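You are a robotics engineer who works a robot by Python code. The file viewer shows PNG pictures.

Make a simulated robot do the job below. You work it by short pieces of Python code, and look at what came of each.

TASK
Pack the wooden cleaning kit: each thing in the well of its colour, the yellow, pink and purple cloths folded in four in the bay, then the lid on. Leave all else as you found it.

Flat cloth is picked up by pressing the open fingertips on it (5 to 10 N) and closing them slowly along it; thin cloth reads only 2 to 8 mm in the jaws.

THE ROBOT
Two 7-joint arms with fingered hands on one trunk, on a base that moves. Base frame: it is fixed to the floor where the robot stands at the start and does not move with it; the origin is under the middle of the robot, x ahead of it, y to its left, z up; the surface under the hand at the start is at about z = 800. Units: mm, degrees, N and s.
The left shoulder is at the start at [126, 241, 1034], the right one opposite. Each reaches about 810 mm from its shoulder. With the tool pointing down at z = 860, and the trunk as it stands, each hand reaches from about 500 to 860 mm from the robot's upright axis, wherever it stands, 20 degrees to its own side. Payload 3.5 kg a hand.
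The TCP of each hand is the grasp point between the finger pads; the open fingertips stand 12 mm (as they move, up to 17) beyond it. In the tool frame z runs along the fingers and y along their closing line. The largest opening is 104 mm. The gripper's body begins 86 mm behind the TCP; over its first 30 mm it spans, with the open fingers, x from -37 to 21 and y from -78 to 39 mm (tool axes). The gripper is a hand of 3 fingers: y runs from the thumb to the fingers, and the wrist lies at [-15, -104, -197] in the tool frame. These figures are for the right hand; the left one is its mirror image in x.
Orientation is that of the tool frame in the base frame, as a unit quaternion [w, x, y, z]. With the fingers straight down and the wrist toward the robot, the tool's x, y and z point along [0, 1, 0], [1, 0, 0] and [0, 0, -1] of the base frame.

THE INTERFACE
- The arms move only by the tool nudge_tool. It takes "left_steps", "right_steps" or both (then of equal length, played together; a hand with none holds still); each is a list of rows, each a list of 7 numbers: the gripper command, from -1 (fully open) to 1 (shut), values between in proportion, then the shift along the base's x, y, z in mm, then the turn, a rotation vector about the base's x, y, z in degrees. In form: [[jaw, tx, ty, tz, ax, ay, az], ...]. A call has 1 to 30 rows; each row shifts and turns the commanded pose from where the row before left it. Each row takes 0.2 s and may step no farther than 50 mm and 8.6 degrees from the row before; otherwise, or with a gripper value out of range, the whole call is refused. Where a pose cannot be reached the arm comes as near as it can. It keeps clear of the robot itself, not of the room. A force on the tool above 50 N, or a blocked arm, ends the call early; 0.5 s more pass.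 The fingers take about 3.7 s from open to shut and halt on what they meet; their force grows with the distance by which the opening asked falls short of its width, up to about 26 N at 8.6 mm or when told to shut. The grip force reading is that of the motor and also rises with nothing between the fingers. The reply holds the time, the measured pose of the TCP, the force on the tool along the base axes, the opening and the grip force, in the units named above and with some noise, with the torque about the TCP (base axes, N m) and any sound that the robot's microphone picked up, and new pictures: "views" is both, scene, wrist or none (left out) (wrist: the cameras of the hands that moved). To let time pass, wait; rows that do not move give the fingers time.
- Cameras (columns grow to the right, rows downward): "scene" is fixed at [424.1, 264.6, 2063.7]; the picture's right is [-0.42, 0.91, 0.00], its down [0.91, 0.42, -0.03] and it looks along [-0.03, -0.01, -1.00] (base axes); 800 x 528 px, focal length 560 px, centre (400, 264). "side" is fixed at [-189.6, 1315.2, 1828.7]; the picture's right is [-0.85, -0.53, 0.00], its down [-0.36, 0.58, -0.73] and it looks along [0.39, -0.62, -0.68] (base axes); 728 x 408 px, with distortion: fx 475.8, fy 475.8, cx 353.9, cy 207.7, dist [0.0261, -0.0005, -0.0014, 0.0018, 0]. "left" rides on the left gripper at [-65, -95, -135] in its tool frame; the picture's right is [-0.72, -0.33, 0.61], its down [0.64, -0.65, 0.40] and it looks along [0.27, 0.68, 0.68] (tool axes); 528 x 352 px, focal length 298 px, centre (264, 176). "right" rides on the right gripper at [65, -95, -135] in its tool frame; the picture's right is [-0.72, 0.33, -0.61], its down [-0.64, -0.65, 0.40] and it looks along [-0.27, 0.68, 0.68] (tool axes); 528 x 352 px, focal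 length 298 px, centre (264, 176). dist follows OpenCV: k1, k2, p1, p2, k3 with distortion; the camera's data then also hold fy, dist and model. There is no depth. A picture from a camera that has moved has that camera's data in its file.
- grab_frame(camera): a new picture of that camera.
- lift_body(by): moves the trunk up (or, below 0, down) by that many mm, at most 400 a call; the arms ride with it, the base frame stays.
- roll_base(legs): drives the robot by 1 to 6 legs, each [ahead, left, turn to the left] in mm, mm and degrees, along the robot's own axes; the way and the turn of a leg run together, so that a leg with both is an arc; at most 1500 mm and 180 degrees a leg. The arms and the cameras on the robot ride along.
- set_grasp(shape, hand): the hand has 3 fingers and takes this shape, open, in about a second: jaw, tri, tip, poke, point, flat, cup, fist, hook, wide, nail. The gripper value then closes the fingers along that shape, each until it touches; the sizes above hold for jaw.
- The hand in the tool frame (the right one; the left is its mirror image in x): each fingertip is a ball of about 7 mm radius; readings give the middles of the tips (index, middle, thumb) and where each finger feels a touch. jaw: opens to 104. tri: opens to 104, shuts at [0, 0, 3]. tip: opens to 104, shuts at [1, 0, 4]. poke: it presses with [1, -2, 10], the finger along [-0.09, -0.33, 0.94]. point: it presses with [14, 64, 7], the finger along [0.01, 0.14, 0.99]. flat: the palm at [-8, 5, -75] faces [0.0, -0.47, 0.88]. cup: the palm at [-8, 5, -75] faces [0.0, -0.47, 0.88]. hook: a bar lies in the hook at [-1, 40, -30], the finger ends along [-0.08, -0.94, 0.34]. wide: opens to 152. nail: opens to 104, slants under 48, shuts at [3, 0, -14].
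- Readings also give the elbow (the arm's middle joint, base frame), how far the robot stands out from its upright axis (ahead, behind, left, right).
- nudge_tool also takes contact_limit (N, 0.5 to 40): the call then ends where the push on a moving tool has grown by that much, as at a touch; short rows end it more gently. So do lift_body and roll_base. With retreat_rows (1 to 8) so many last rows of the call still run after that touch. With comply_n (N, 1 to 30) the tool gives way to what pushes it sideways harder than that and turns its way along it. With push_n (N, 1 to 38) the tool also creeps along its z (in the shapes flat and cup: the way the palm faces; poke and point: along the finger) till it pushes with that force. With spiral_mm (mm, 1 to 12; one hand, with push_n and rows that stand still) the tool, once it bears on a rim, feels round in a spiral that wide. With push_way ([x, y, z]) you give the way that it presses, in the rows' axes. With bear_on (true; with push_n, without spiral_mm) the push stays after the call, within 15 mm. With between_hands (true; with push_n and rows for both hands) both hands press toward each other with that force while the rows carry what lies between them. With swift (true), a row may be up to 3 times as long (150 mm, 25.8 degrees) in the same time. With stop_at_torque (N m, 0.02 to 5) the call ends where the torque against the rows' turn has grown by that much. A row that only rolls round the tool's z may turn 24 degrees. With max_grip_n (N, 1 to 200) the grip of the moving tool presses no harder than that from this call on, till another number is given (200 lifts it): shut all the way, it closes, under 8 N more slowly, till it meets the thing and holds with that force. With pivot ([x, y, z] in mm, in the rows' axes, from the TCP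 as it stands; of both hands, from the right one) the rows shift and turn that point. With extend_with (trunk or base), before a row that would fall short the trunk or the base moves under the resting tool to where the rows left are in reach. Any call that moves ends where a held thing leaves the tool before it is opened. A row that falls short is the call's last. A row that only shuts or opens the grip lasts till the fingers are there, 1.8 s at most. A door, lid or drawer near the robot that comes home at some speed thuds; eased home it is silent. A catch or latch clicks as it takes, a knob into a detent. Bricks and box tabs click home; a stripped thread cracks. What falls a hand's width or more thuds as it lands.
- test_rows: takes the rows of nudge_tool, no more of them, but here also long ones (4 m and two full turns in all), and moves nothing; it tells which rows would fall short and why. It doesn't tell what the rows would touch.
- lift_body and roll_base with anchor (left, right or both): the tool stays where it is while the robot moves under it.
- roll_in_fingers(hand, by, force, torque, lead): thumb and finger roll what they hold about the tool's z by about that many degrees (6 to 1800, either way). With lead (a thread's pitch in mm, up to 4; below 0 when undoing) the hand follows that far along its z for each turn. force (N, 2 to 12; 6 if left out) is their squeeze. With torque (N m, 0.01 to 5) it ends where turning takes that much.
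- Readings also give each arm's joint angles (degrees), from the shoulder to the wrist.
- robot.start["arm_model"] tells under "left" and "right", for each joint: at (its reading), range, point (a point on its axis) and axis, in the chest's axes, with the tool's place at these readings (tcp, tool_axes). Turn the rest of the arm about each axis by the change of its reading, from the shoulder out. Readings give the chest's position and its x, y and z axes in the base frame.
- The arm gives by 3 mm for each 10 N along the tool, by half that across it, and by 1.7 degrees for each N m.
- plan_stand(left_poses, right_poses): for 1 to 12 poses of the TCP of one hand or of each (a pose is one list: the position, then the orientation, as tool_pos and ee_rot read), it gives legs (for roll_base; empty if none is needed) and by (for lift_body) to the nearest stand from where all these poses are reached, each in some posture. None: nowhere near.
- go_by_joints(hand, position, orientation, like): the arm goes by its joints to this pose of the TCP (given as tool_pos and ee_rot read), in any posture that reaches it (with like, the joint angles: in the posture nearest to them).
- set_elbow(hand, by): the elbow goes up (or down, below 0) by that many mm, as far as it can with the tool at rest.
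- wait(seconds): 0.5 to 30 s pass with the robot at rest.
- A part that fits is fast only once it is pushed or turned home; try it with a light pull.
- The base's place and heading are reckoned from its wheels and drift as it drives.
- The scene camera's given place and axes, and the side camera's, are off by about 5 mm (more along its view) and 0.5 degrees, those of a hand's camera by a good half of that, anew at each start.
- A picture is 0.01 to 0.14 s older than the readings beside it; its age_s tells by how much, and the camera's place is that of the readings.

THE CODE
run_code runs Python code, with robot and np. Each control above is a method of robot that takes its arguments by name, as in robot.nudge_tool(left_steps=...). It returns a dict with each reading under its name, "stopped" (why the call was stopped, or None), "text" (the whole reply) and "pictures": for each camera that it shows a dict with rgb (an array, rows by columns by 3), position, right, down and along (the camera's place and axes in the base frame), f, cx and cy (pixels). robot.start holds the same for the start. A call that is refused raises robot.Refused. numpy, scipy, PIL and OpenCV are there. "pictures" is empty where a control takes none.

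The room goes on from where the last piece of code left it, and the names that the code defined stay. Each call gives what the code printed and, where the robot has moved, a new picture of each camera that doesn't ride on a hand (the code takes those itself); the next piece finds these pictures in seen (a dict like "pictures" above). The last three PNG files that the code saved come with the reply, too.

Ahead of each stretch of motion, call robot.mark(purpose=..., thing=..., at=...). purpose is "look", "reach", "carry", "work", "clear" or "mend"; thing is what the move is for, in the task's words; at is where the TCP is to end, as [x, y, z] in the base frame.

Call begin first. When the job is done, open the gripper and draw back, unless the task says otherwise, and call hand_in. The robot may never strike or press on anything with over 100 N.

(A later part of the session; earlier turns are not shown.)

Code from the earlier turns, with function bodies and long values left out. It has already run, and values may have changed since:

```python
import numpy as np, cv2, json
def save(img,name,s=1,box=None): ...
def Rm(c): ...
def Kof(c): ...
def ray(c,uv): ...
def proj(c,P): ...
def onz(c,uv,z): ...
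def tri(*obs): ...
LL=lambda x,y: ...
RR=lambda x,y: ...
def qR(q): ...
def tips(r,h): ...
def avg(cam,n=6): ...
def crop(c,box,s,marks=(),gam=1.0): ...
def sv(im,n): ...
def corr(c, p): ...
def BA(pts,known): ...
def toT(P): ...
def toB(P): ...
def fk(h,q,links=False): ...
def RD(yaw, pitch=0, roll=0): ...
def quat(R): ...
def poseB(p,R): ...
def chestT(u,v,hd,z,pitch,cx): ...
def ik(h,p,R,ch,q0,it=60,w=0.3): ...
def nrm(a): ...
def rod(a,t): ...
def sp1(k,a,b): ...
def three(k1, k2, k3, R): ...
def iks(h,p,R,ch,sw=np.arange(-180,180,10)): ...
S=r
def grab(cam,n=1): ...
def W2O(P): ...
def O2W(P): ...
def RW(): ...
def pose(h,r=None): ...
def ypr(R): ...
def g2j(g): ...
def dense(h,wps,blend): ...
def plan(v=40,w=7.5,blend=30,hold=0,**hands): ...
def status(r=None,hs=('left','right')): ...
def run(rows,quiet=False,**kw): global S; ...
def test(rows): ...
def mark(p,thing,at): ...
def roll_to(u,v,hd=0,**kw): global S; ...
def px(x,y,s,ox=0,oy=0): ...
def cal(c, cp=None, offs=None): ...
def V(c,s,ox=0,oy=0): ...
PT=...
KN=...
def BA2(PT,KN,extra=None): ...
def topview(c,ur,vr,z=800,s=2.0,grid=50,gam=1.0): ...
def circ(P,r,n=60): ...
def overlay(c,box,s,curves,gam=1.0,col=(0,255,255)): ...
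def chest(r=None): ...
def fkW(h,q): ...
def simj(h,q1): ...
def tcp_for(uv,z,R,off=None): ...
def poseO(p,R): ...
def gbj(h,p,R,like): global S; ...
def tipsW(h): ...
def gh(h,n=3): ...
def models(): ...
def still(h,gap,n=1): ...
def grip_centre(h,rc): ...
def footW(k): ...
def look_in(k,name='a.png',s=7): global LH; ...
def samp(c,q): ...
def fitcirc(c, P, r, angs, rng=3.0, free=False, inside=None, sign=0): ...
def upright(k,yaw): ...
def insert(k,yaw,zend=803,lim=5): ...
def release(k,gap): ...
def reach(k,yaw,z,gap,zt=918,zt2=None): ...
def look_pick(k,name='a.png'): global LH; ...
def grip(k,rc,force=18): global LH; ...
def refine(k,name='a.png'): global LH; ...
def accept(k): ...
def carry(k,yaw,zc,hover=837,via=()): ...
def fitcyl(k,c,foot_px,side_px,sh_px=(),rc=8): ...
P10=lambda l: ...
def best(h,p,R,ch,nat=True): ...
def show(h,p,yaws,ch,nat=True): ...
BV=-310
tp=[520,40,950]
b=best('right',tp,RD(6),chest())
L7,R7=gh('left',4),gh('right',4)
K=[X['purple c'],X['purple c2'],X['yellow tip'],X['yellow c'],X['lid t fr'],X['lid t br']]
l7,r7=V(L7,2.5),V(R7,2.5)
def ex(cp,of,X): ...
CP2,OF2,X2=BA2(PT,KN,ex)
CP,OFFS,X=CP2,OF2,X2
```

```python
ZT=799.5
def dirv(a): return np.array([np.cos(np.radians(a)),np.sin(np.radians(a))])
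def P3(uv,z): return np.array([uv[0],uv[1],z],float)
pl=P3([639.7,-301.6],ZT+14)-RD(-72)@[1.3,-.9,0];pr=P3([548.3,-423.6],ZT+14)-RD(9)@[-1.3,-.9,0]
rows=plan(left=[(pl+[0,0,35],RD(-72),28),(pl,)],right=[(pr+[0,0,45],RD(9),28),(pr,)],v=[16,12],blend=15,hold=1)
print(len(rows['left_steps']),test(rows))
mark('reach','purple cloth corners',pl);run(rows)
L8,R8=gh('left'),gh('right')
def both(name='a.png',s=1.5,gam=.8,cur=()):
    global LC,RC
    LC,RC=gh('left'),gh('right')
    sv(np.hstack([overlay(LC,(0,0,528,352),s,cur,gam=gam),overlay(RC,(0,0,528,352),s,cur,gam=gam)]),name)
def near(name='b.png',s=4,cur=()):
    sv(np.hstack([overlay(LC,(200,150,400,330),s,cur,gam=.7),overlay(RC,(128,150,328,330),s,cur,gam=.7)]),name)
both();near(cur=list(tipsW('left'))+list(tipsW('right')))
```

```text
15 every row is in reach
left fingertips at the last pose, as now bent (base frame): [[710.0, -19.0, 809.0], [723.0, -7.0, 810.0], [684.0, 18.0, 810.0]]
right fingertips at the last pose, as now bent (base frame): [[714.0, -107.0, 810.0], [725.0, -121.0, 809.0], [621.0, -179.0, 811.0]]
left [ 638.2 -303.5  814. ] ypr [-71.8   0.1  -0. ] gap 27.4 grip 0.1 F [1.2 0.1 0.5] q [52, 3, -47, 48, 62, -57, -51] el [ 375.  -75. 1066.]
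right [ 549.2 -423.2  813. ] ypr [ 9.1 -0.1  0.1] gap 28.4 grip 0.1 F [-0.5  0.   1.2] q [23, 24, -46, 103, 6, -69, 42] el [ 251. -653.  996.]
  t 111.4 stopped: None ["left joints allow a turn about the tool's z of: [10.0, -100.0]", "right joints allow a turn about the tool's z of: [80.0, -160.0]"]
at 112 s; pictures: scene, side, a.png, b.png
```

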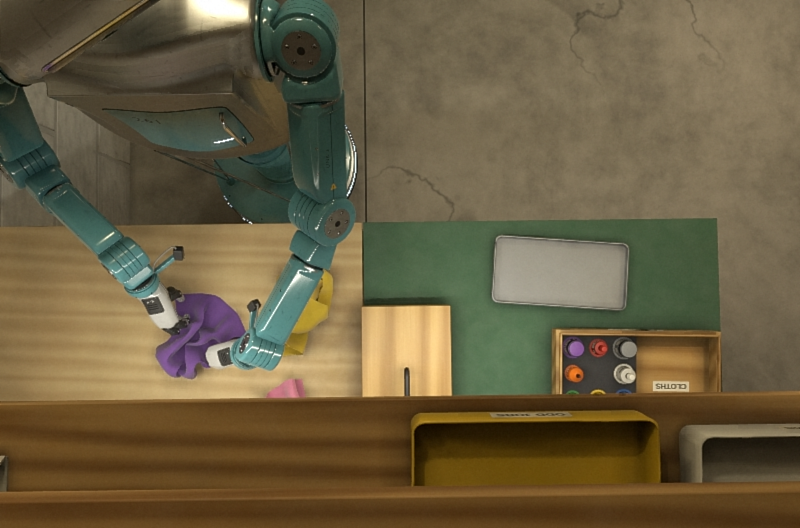

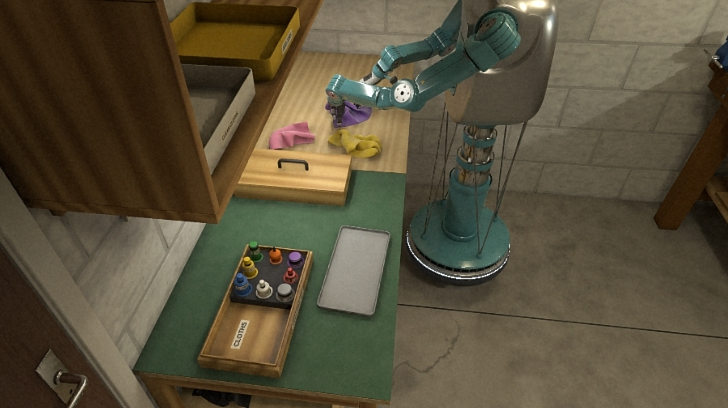

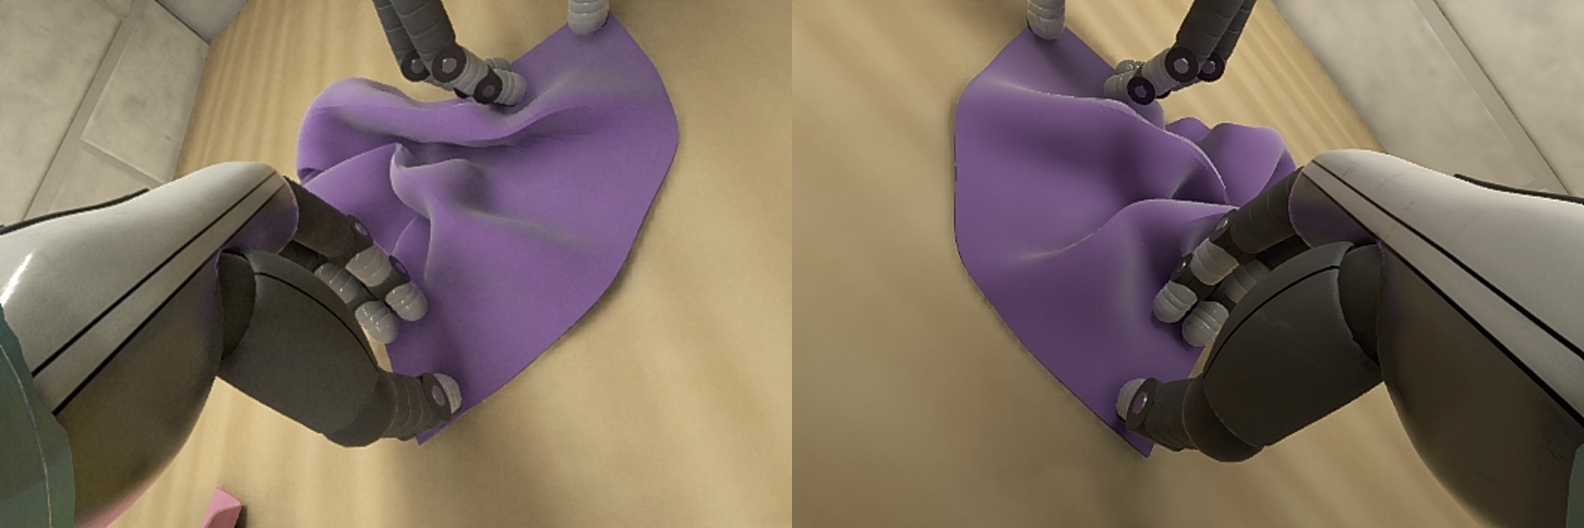

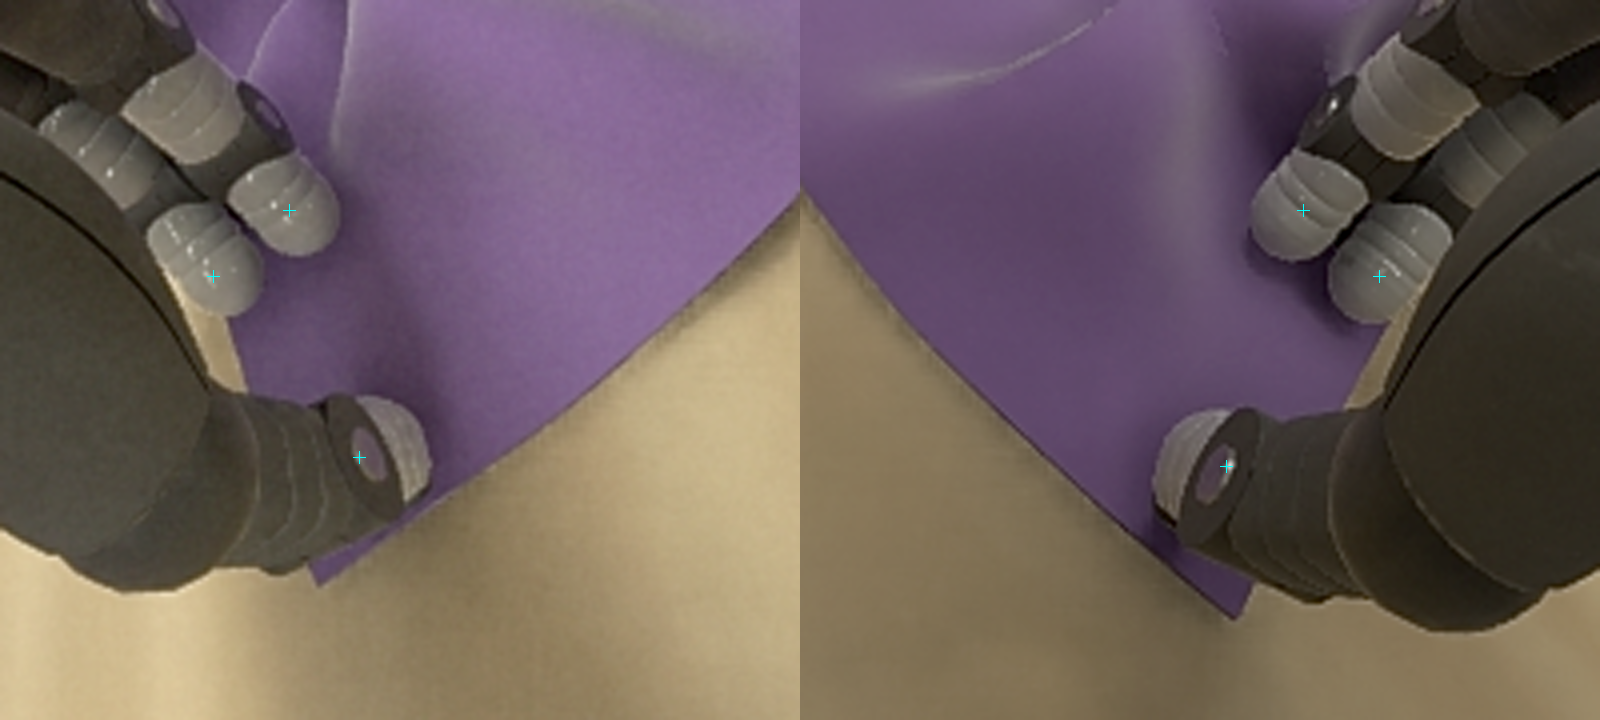

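```python
def pinch(hs,gap,f=6,n=9,pre=4,**kw):
    js=[g2j(gap)]*pre+list(np.linspace(g2j(gap),1,n+1)[1:])+[1.]*2
    return run({h+'_steps':[[float(j),0,0,0,0,0,0] for j in js] for h in hs},push_n=f,max_grip_n=200,**kw)
mark('work','purple cloth corners',pl)
pinch(['left','right'],28)
print(S['left_fingertips'],S['right_fingertips'])
both();near()
```

```text
left [ 638.7 -304.6  811.5] ypr [-71.8   0.4   0.1] gap 4.3 grip 26.4 F [ 0.2 -0.7  6.7] q [52, 2, -46, 46, 62, -57, -53] el [ 375.  -78. 1067.]
right [ 549.  -421.6  810.9] ypr [9.1 0.4 0.3] gap 3.2 grip 25.4 F [-1.   1.   6.9] q [23, 23, -46, 103, 5, -69, 42] el [ 250. -652.  995.]
  t 116.6 stopped: None ['left_mean force: [0.7, 0.5, 5.51]', 'right_mean force: [-0.13, 0.34, 5.38]', "left joints allow a turn about the tool's z of: [10.0, -100.0]", "right joints allow a turn about the tool's z of: [80.0, -160.0]"]
[[-4.8, 8.0, 4.1], [11.3, 5.4, 2.1], [-0.9, -5.1, 0.3]] [[6.5, 6.4, 1.9], [-12.5, 6.9, 1.6], [-2.1, -0.7, 0.1]]
at 117 s; pictures: scene, side, a.png, b.png
```

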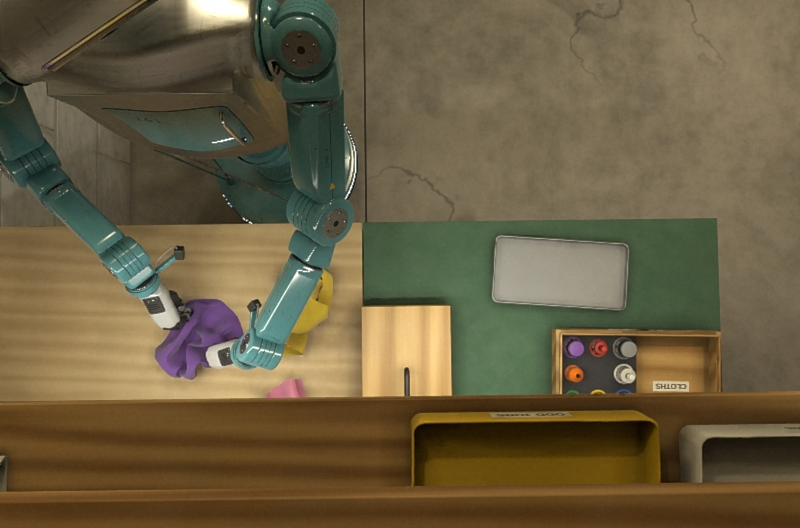

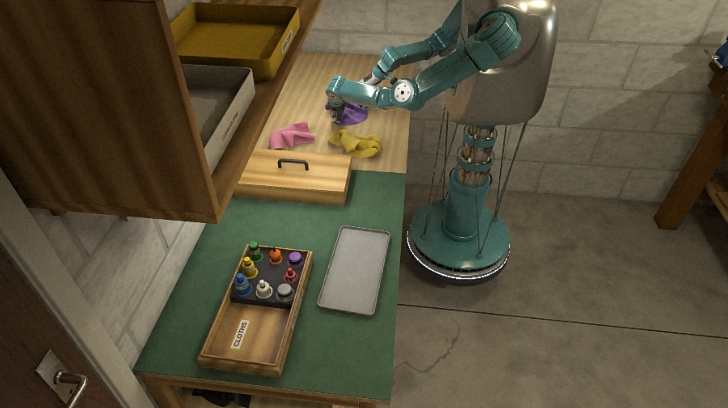

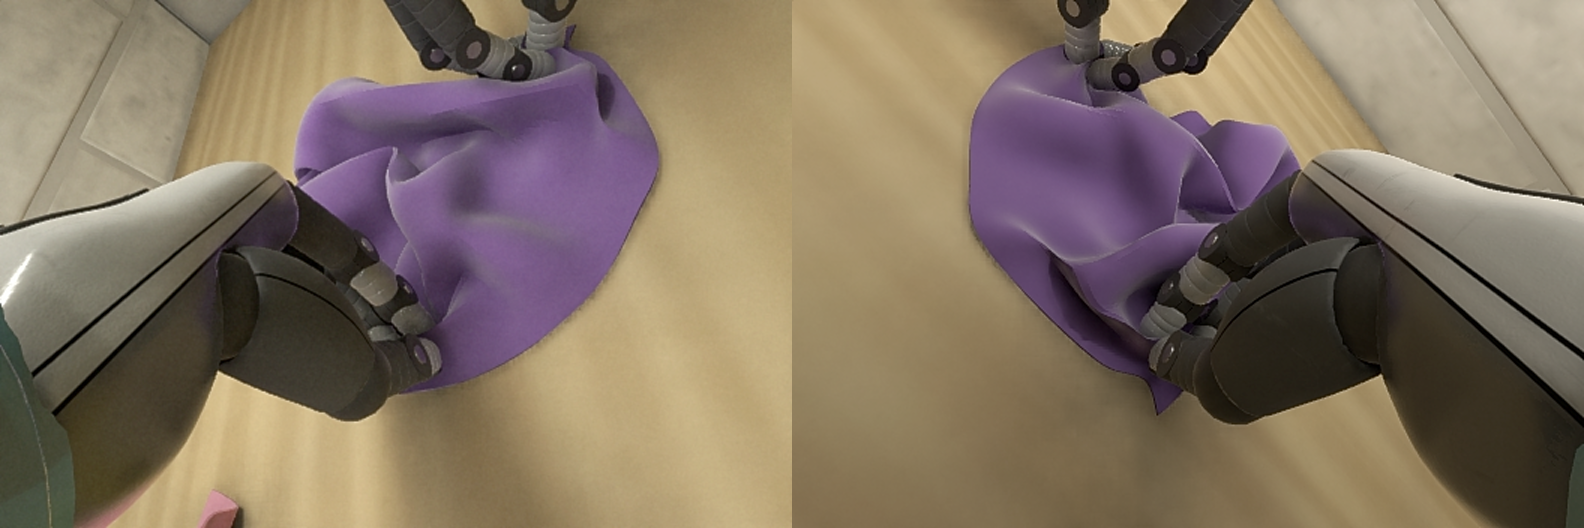

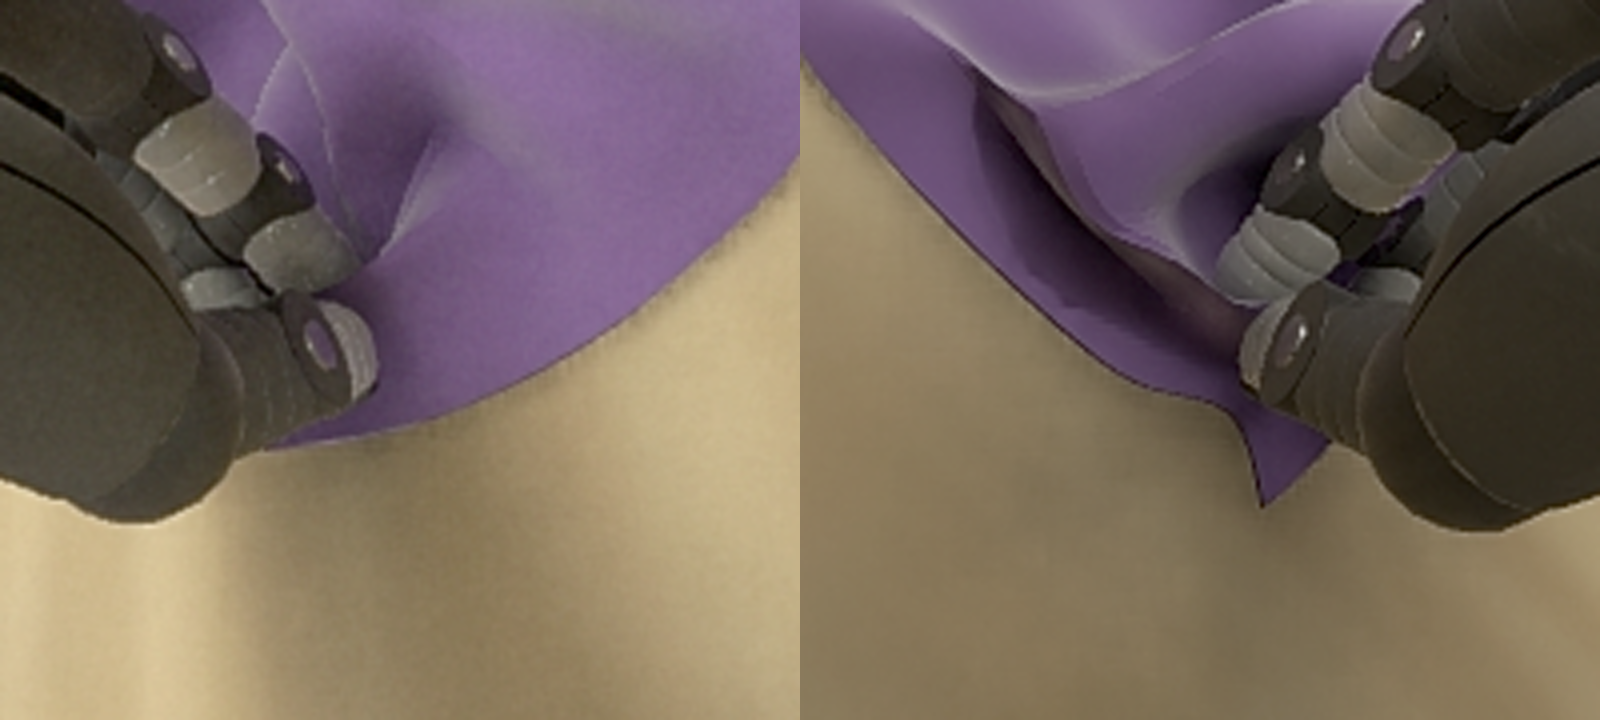

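```python
rows=plan(left=[([632,-300,835],RD(-66)),([610,-290,890],RD(-48))],right=[([549,-424,835],RD(8)),([550,-440,890],RD(5))],v=[10,20],blend=10,hold=1)
mark('work','purple cloth',[610,-290,890]);run(rows)
both();near()
```

```text
left [ 609.9 -288.3  886.8] ypr [-48.2  -0.1   0.1] gap 1.4 grip 25.9 F [ 0.3  0.7 -0.8] q [43, 13, -46, 86, 38, -68, -4] el [ 342.  -21. 1038.]
right [ 549.9 -441.4  887. ] ypr [ 5.1 -0.2 -0.3] gap 1.4 grip 25.9 F [0.1 0.5 0.1] q [26, 25, -41, 115, 9, -84, 42] el [ 265. -662. 1005.]
  t 118.4 stopped: None ["left joints allow a turn about the tool's z of: [70.0, -90.0]", "right joints allow a turn about the tool's z of: [70.0, -220.0]"]
at 118 s; pictures: scene, side, a.png, b.png
```

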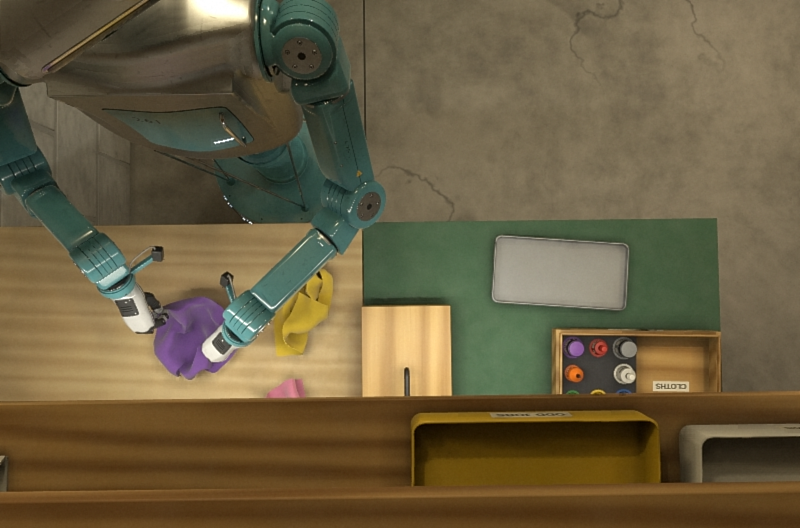

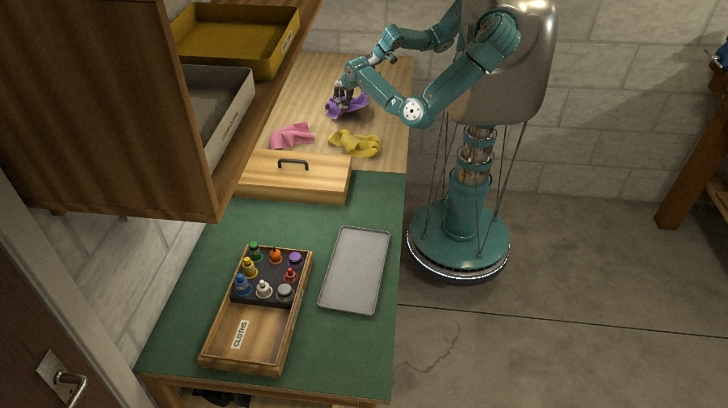

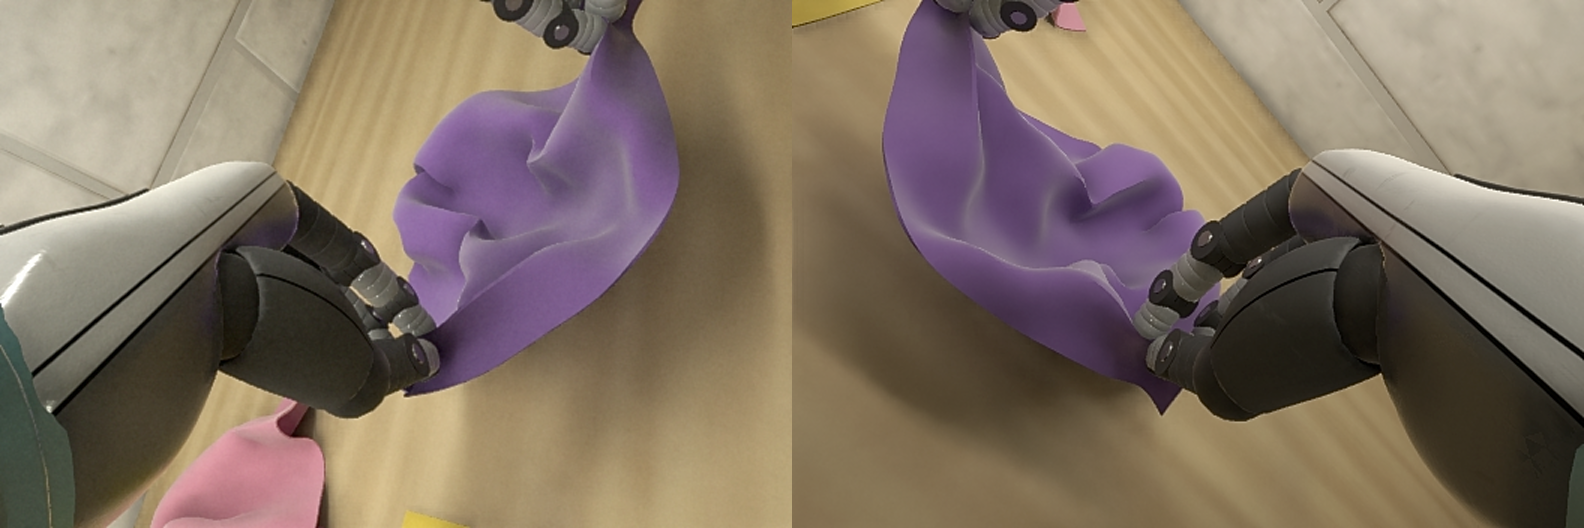

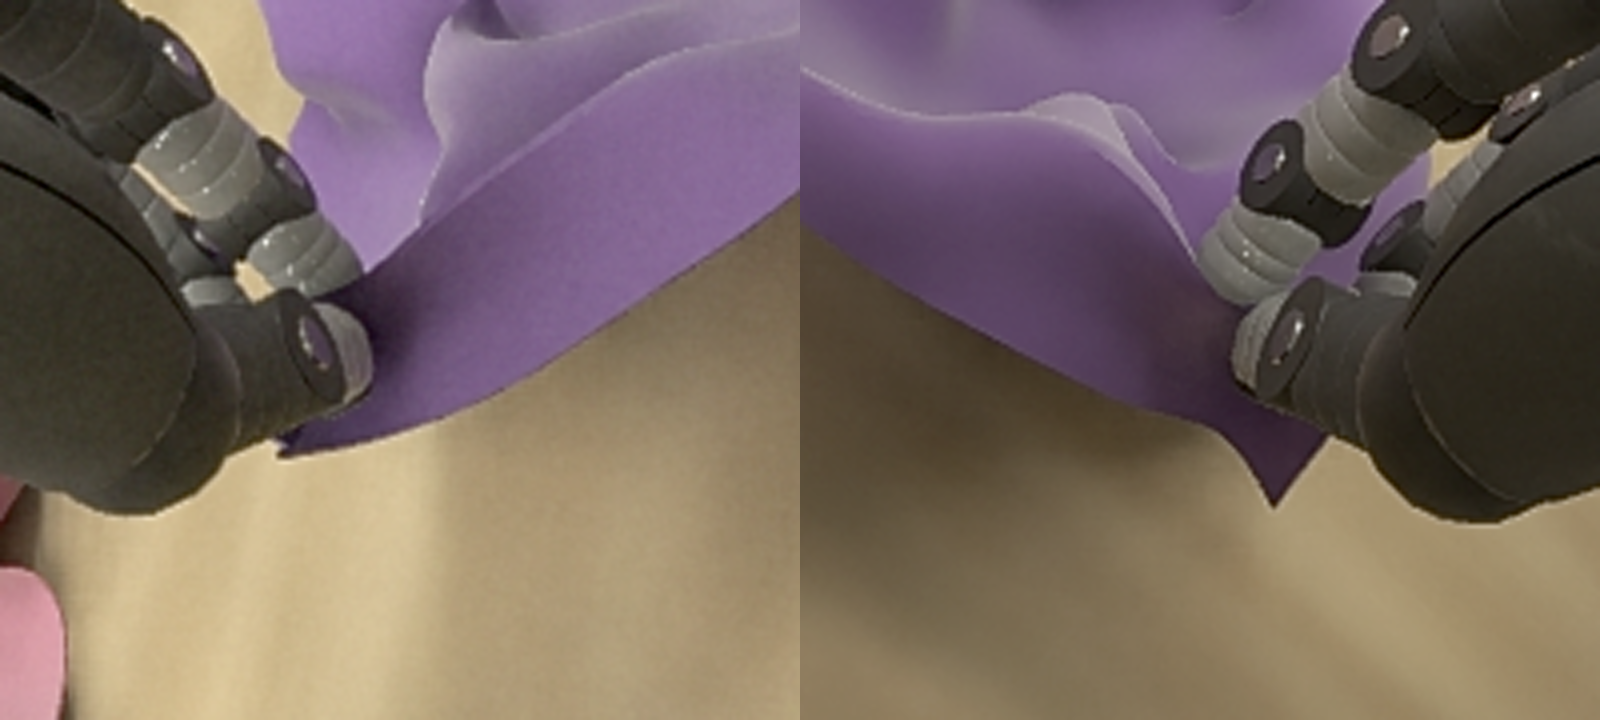

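```python
rows=plan(left=[([580,-280,970],RD(-20)),([535,-275,1065],RD(0))],right=[([548,-465,970],RD(2)),([535,-480,1065],RD(0))],v=24,blend=30,hold=3)
t=test(rows);print(t)
if 'short' not in t:
    mark('work','purple cloth',[535,-275,1065]);run(rows)
both()
def fixed(name='c.png',cur=()):
    global SC,SD
    SC,SD=grab('scene',3),grab('side',3)
    sv(np.hstack([overlay(SC,(60,200,360,410),3,cur,gam=.8),overlay(SD,(260,20,440,177),4,cur,gam=.8)[:630].copy() if False else cv2.resize(overlay(SD,(260,20,440,177),4,cur,gam=.8),(722,630))]),name)
fixed()
```

```text
every row is in reach
left fingertips at the last pose, as now bent (base frame): [[603.0, -19.0, 1062.0], [593.0, -5.0, 1063.0], [590.0, -20.0, 1064.0]]
right fingertips at the last pose, as now bent (base frame): [[682.0, -191.0, 1062.0], [692.0, -211.0, 1063.0], [681.0, -204.0, 1065.0]]
left [ 535.  -275.  1064.7] ypr [ 0.1 -0.3  0.1] gap 1.1 grip 25.7 F [ 1.3 -0.2 -0.5] q [66, 15, -60, 119, 31, -115, 71] el [ 408.  -17. 1126.]
right [ 535.  -479.9 1064.8] ypr [-0.  -0.4 -0.1] gap 1.4 grip 26.3 F [0.  0.8 0.1] q [48, 30, -34, 131, 31, -115, 50] el [ 346. -687. 1078.]
  t 121.1 stopped: None ['left_mean force: [0.91, 0.24, -0.46]', 'right_mean force: [-0.33, 0.52, 0.23]', "left joints allow a turn about the tool's z of: [230.0, -100.0]", "right joints allow a turn about the tool's z of: [100.0, -230.0]"]
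at 122 s; pictures: scene, side, a.png, c.png
```

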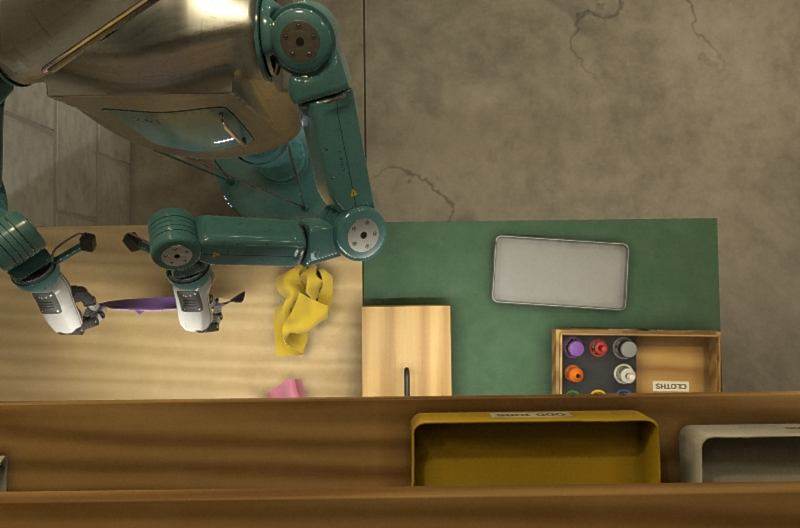

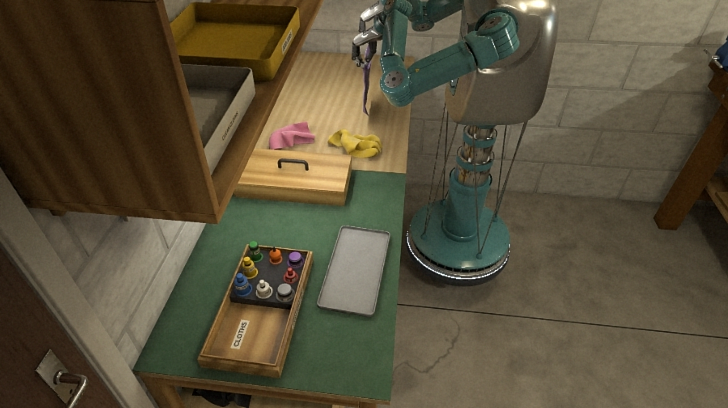

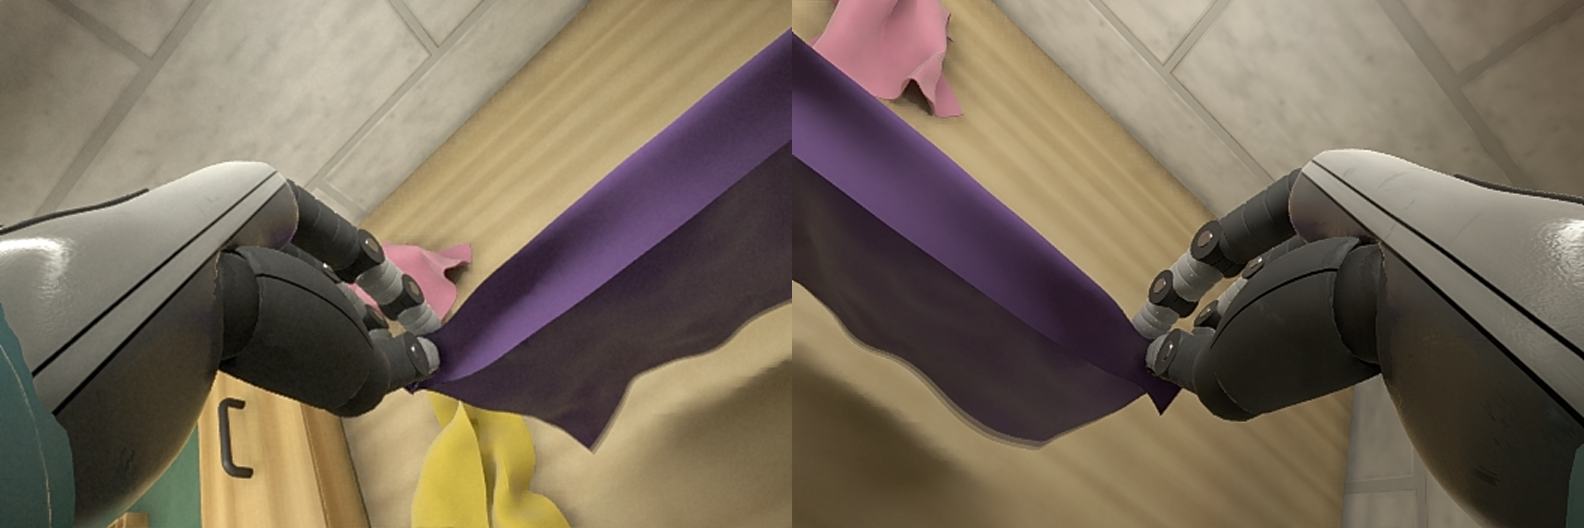

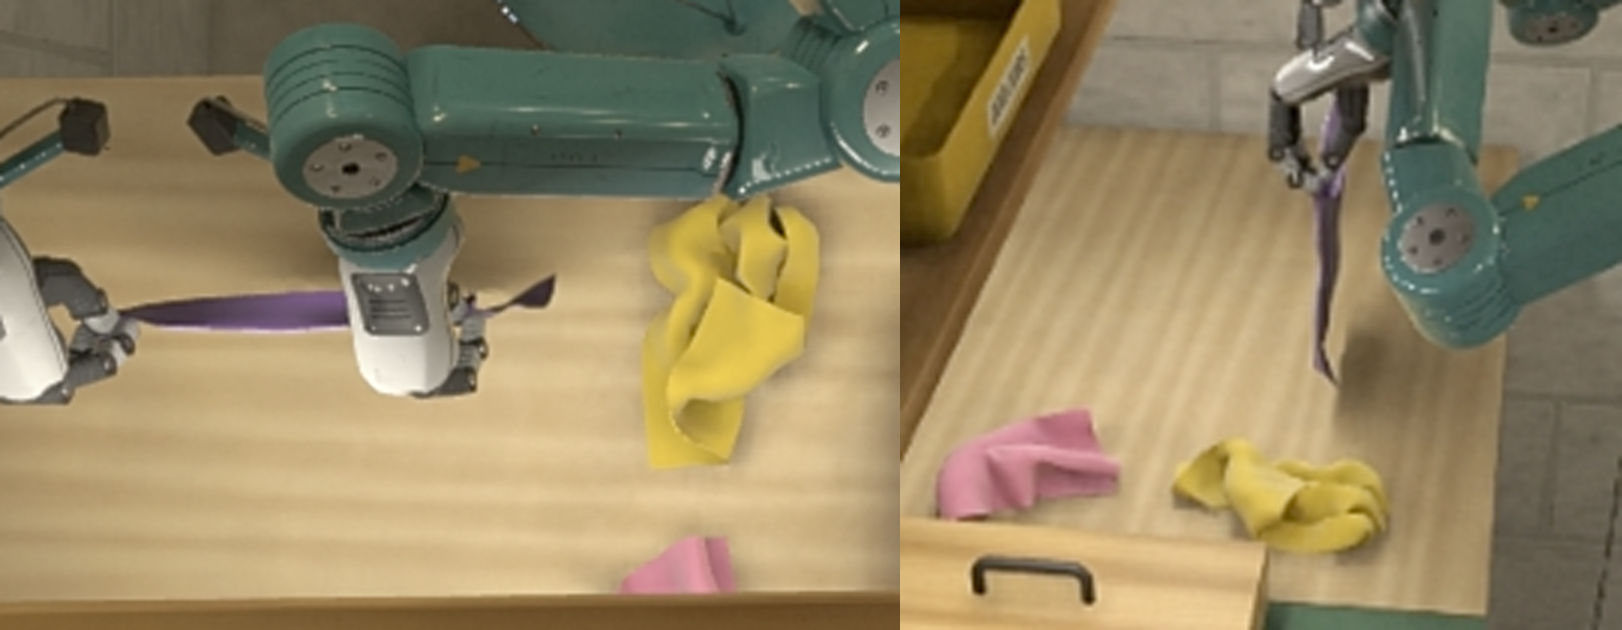

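```python
both();fixed()
sv(np.hstack([crop(LC,(260,200,460,340),4,gam=.6),crop(RC,(68,200,268,340),4,gam=.6)]),'b.png')
print(tri((cal(LC),px(594,452,1.5)),(cal(SC),px(555,276,3,60,200)),(cal(SD),px(437,385,4.01,260,20))))
```

```text
(array([ 515.6, -271.9,  861.6]), [array([-0.2,  1.2]), array([-0.5,  0.6]), array([0.1, 0.1])])
at 124 s; pictures: a.png, c.png, b.png
```

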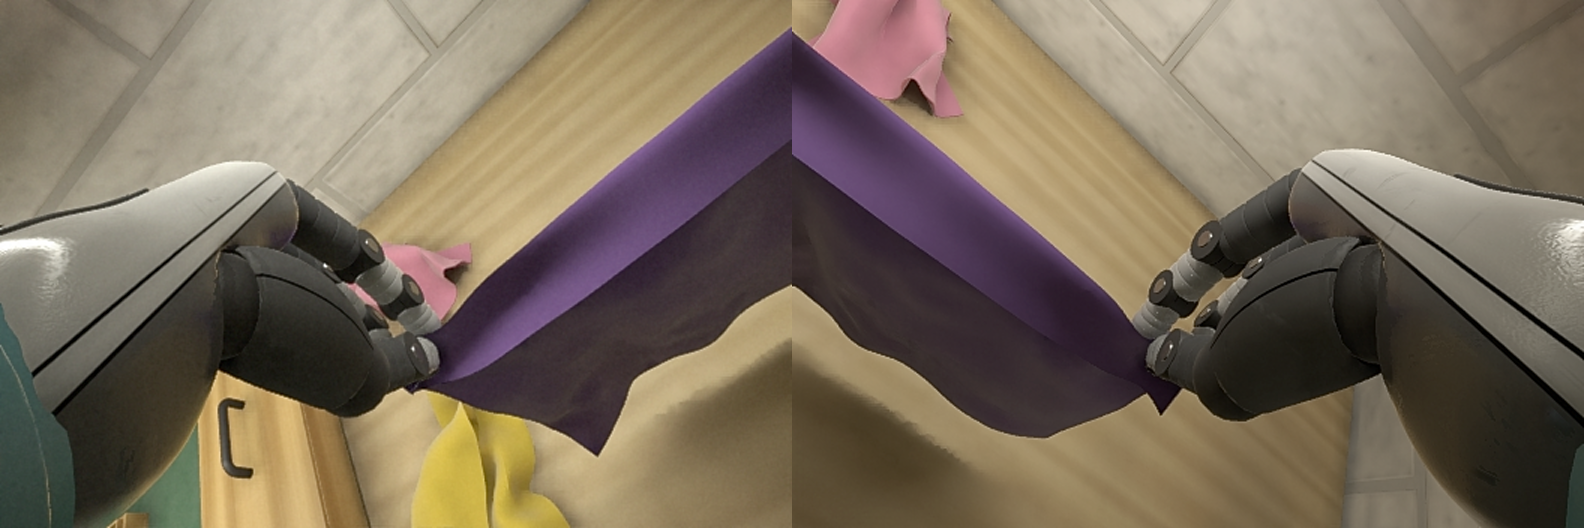

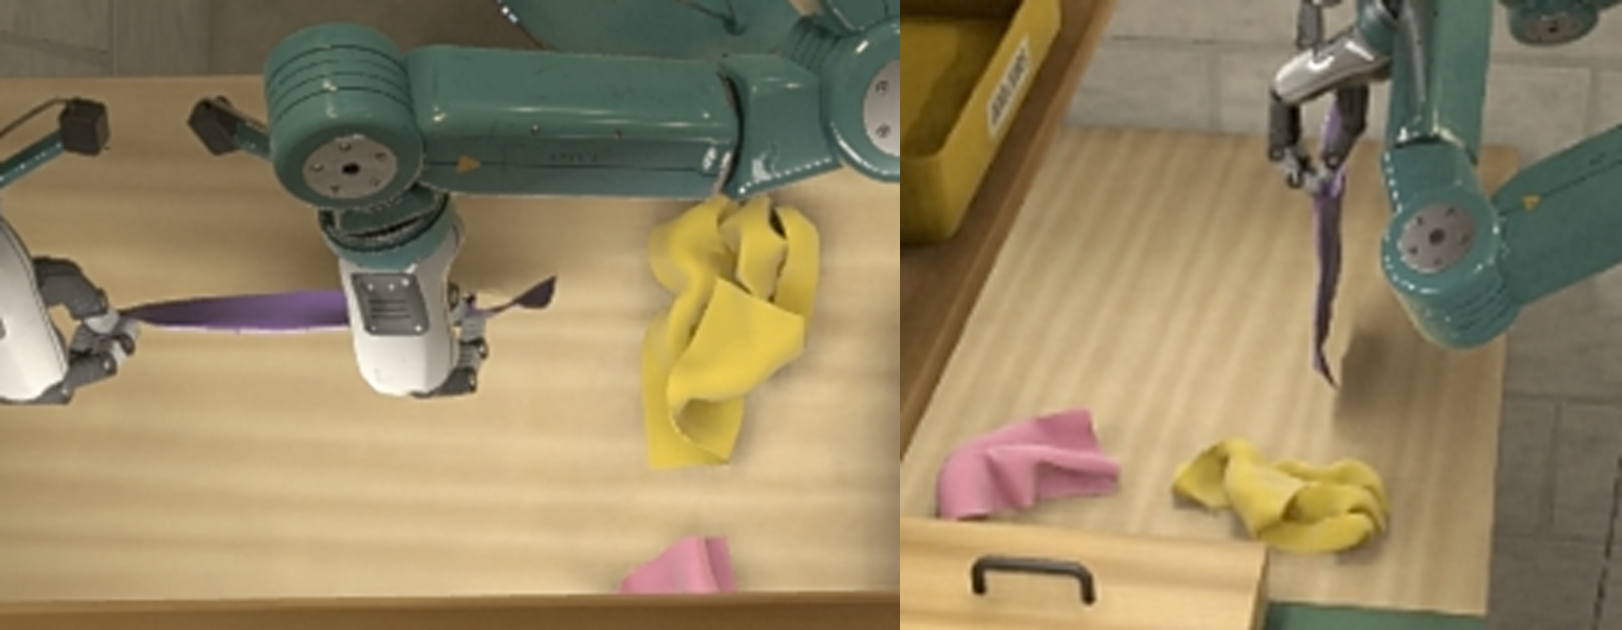

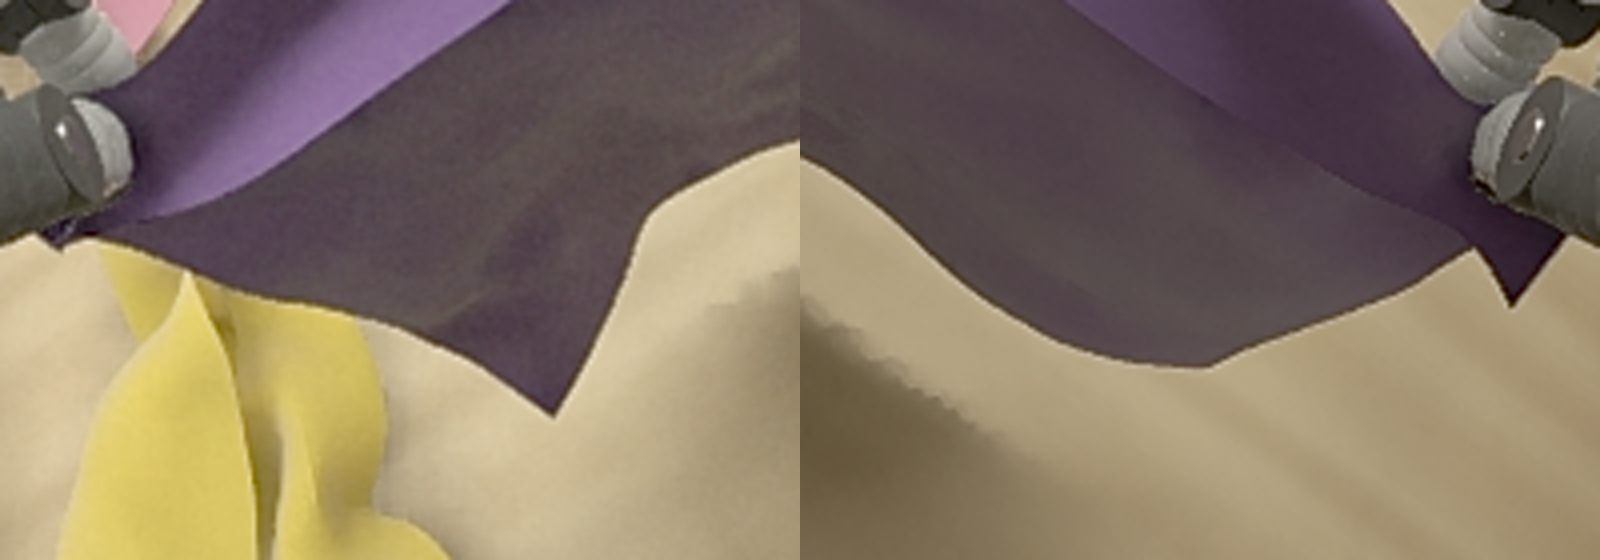

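```python
def two(pts,vl,vr,yl=0,yr=0):
    return dict(left=[([u,vl,z],RD(yl)) for u,z in pts],right=[([u,vr,z],RD(yr)) for u,z in pts])
rows=plan(**two([(670,1025),(630,985),(520,905),(432,868)],-273,-478),v=[22,14,18,18],blend=25,hold=2)
t=test(rows);print(len(rows['left_steps']),t)
if 'short' not in t:
    mark('work','purple cloth',[432,-273,868]);run(rows)
both();fixed()
def tops(ur,vr,z=800.5,s=2.2,name='b.png',cams=None,grid=20):
    sv(np.hstack([topview(c,ur,vr,z=z,s=s,grid=grid,gam=.8) for c in (cams or (LC,RC))]),name)
tops((400,720),(-540,-200))
```

```text
26 every row is in reach
left fingertips at the last pose, as now bent (base frame): [[510.0, -63.0, 865.0], [499.0, -47.0, 866.0], [497.0, -62.0, 867.0]]
right fingertips at the last pose, as now bent (base frame): [[588.0, -234.0, 865.0], [599.0, -254.0, 866.0], [588.0, -247.0, 868.0]]
left [ 432.2 -273.3  868.2] ypr [ 0.1  0.  -0.3] gap 1.1 grip 26.0 F [ 1.1 -0.5 -0.4] q [41, 23, -83, 123, 2, -100, 84] el [ 314.   20. 1028.]
right [ 432.3 -478.1  867.8] ypr [-0.   0.4  0.2] gap 1.4 grip 26.2 F [ 0.3 -0.   0.5] q [12, 42, -50, 135, -1, -85, 62] el [ 193. -737. 1025.]
  t 129.3 stopped: None ['left_mean force: [0.9, 0.4, -0.28]', 'right_mean force: [0.1, 0.32, 0.42]', "left joints allow a turn about the tool's z of: [270.0, -20.0]", "right joints allow a turn about the tool's z of: [60.0, -290.0]"]
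at 129 s; pictures: scene, side, a.png, c.png, b.png
```

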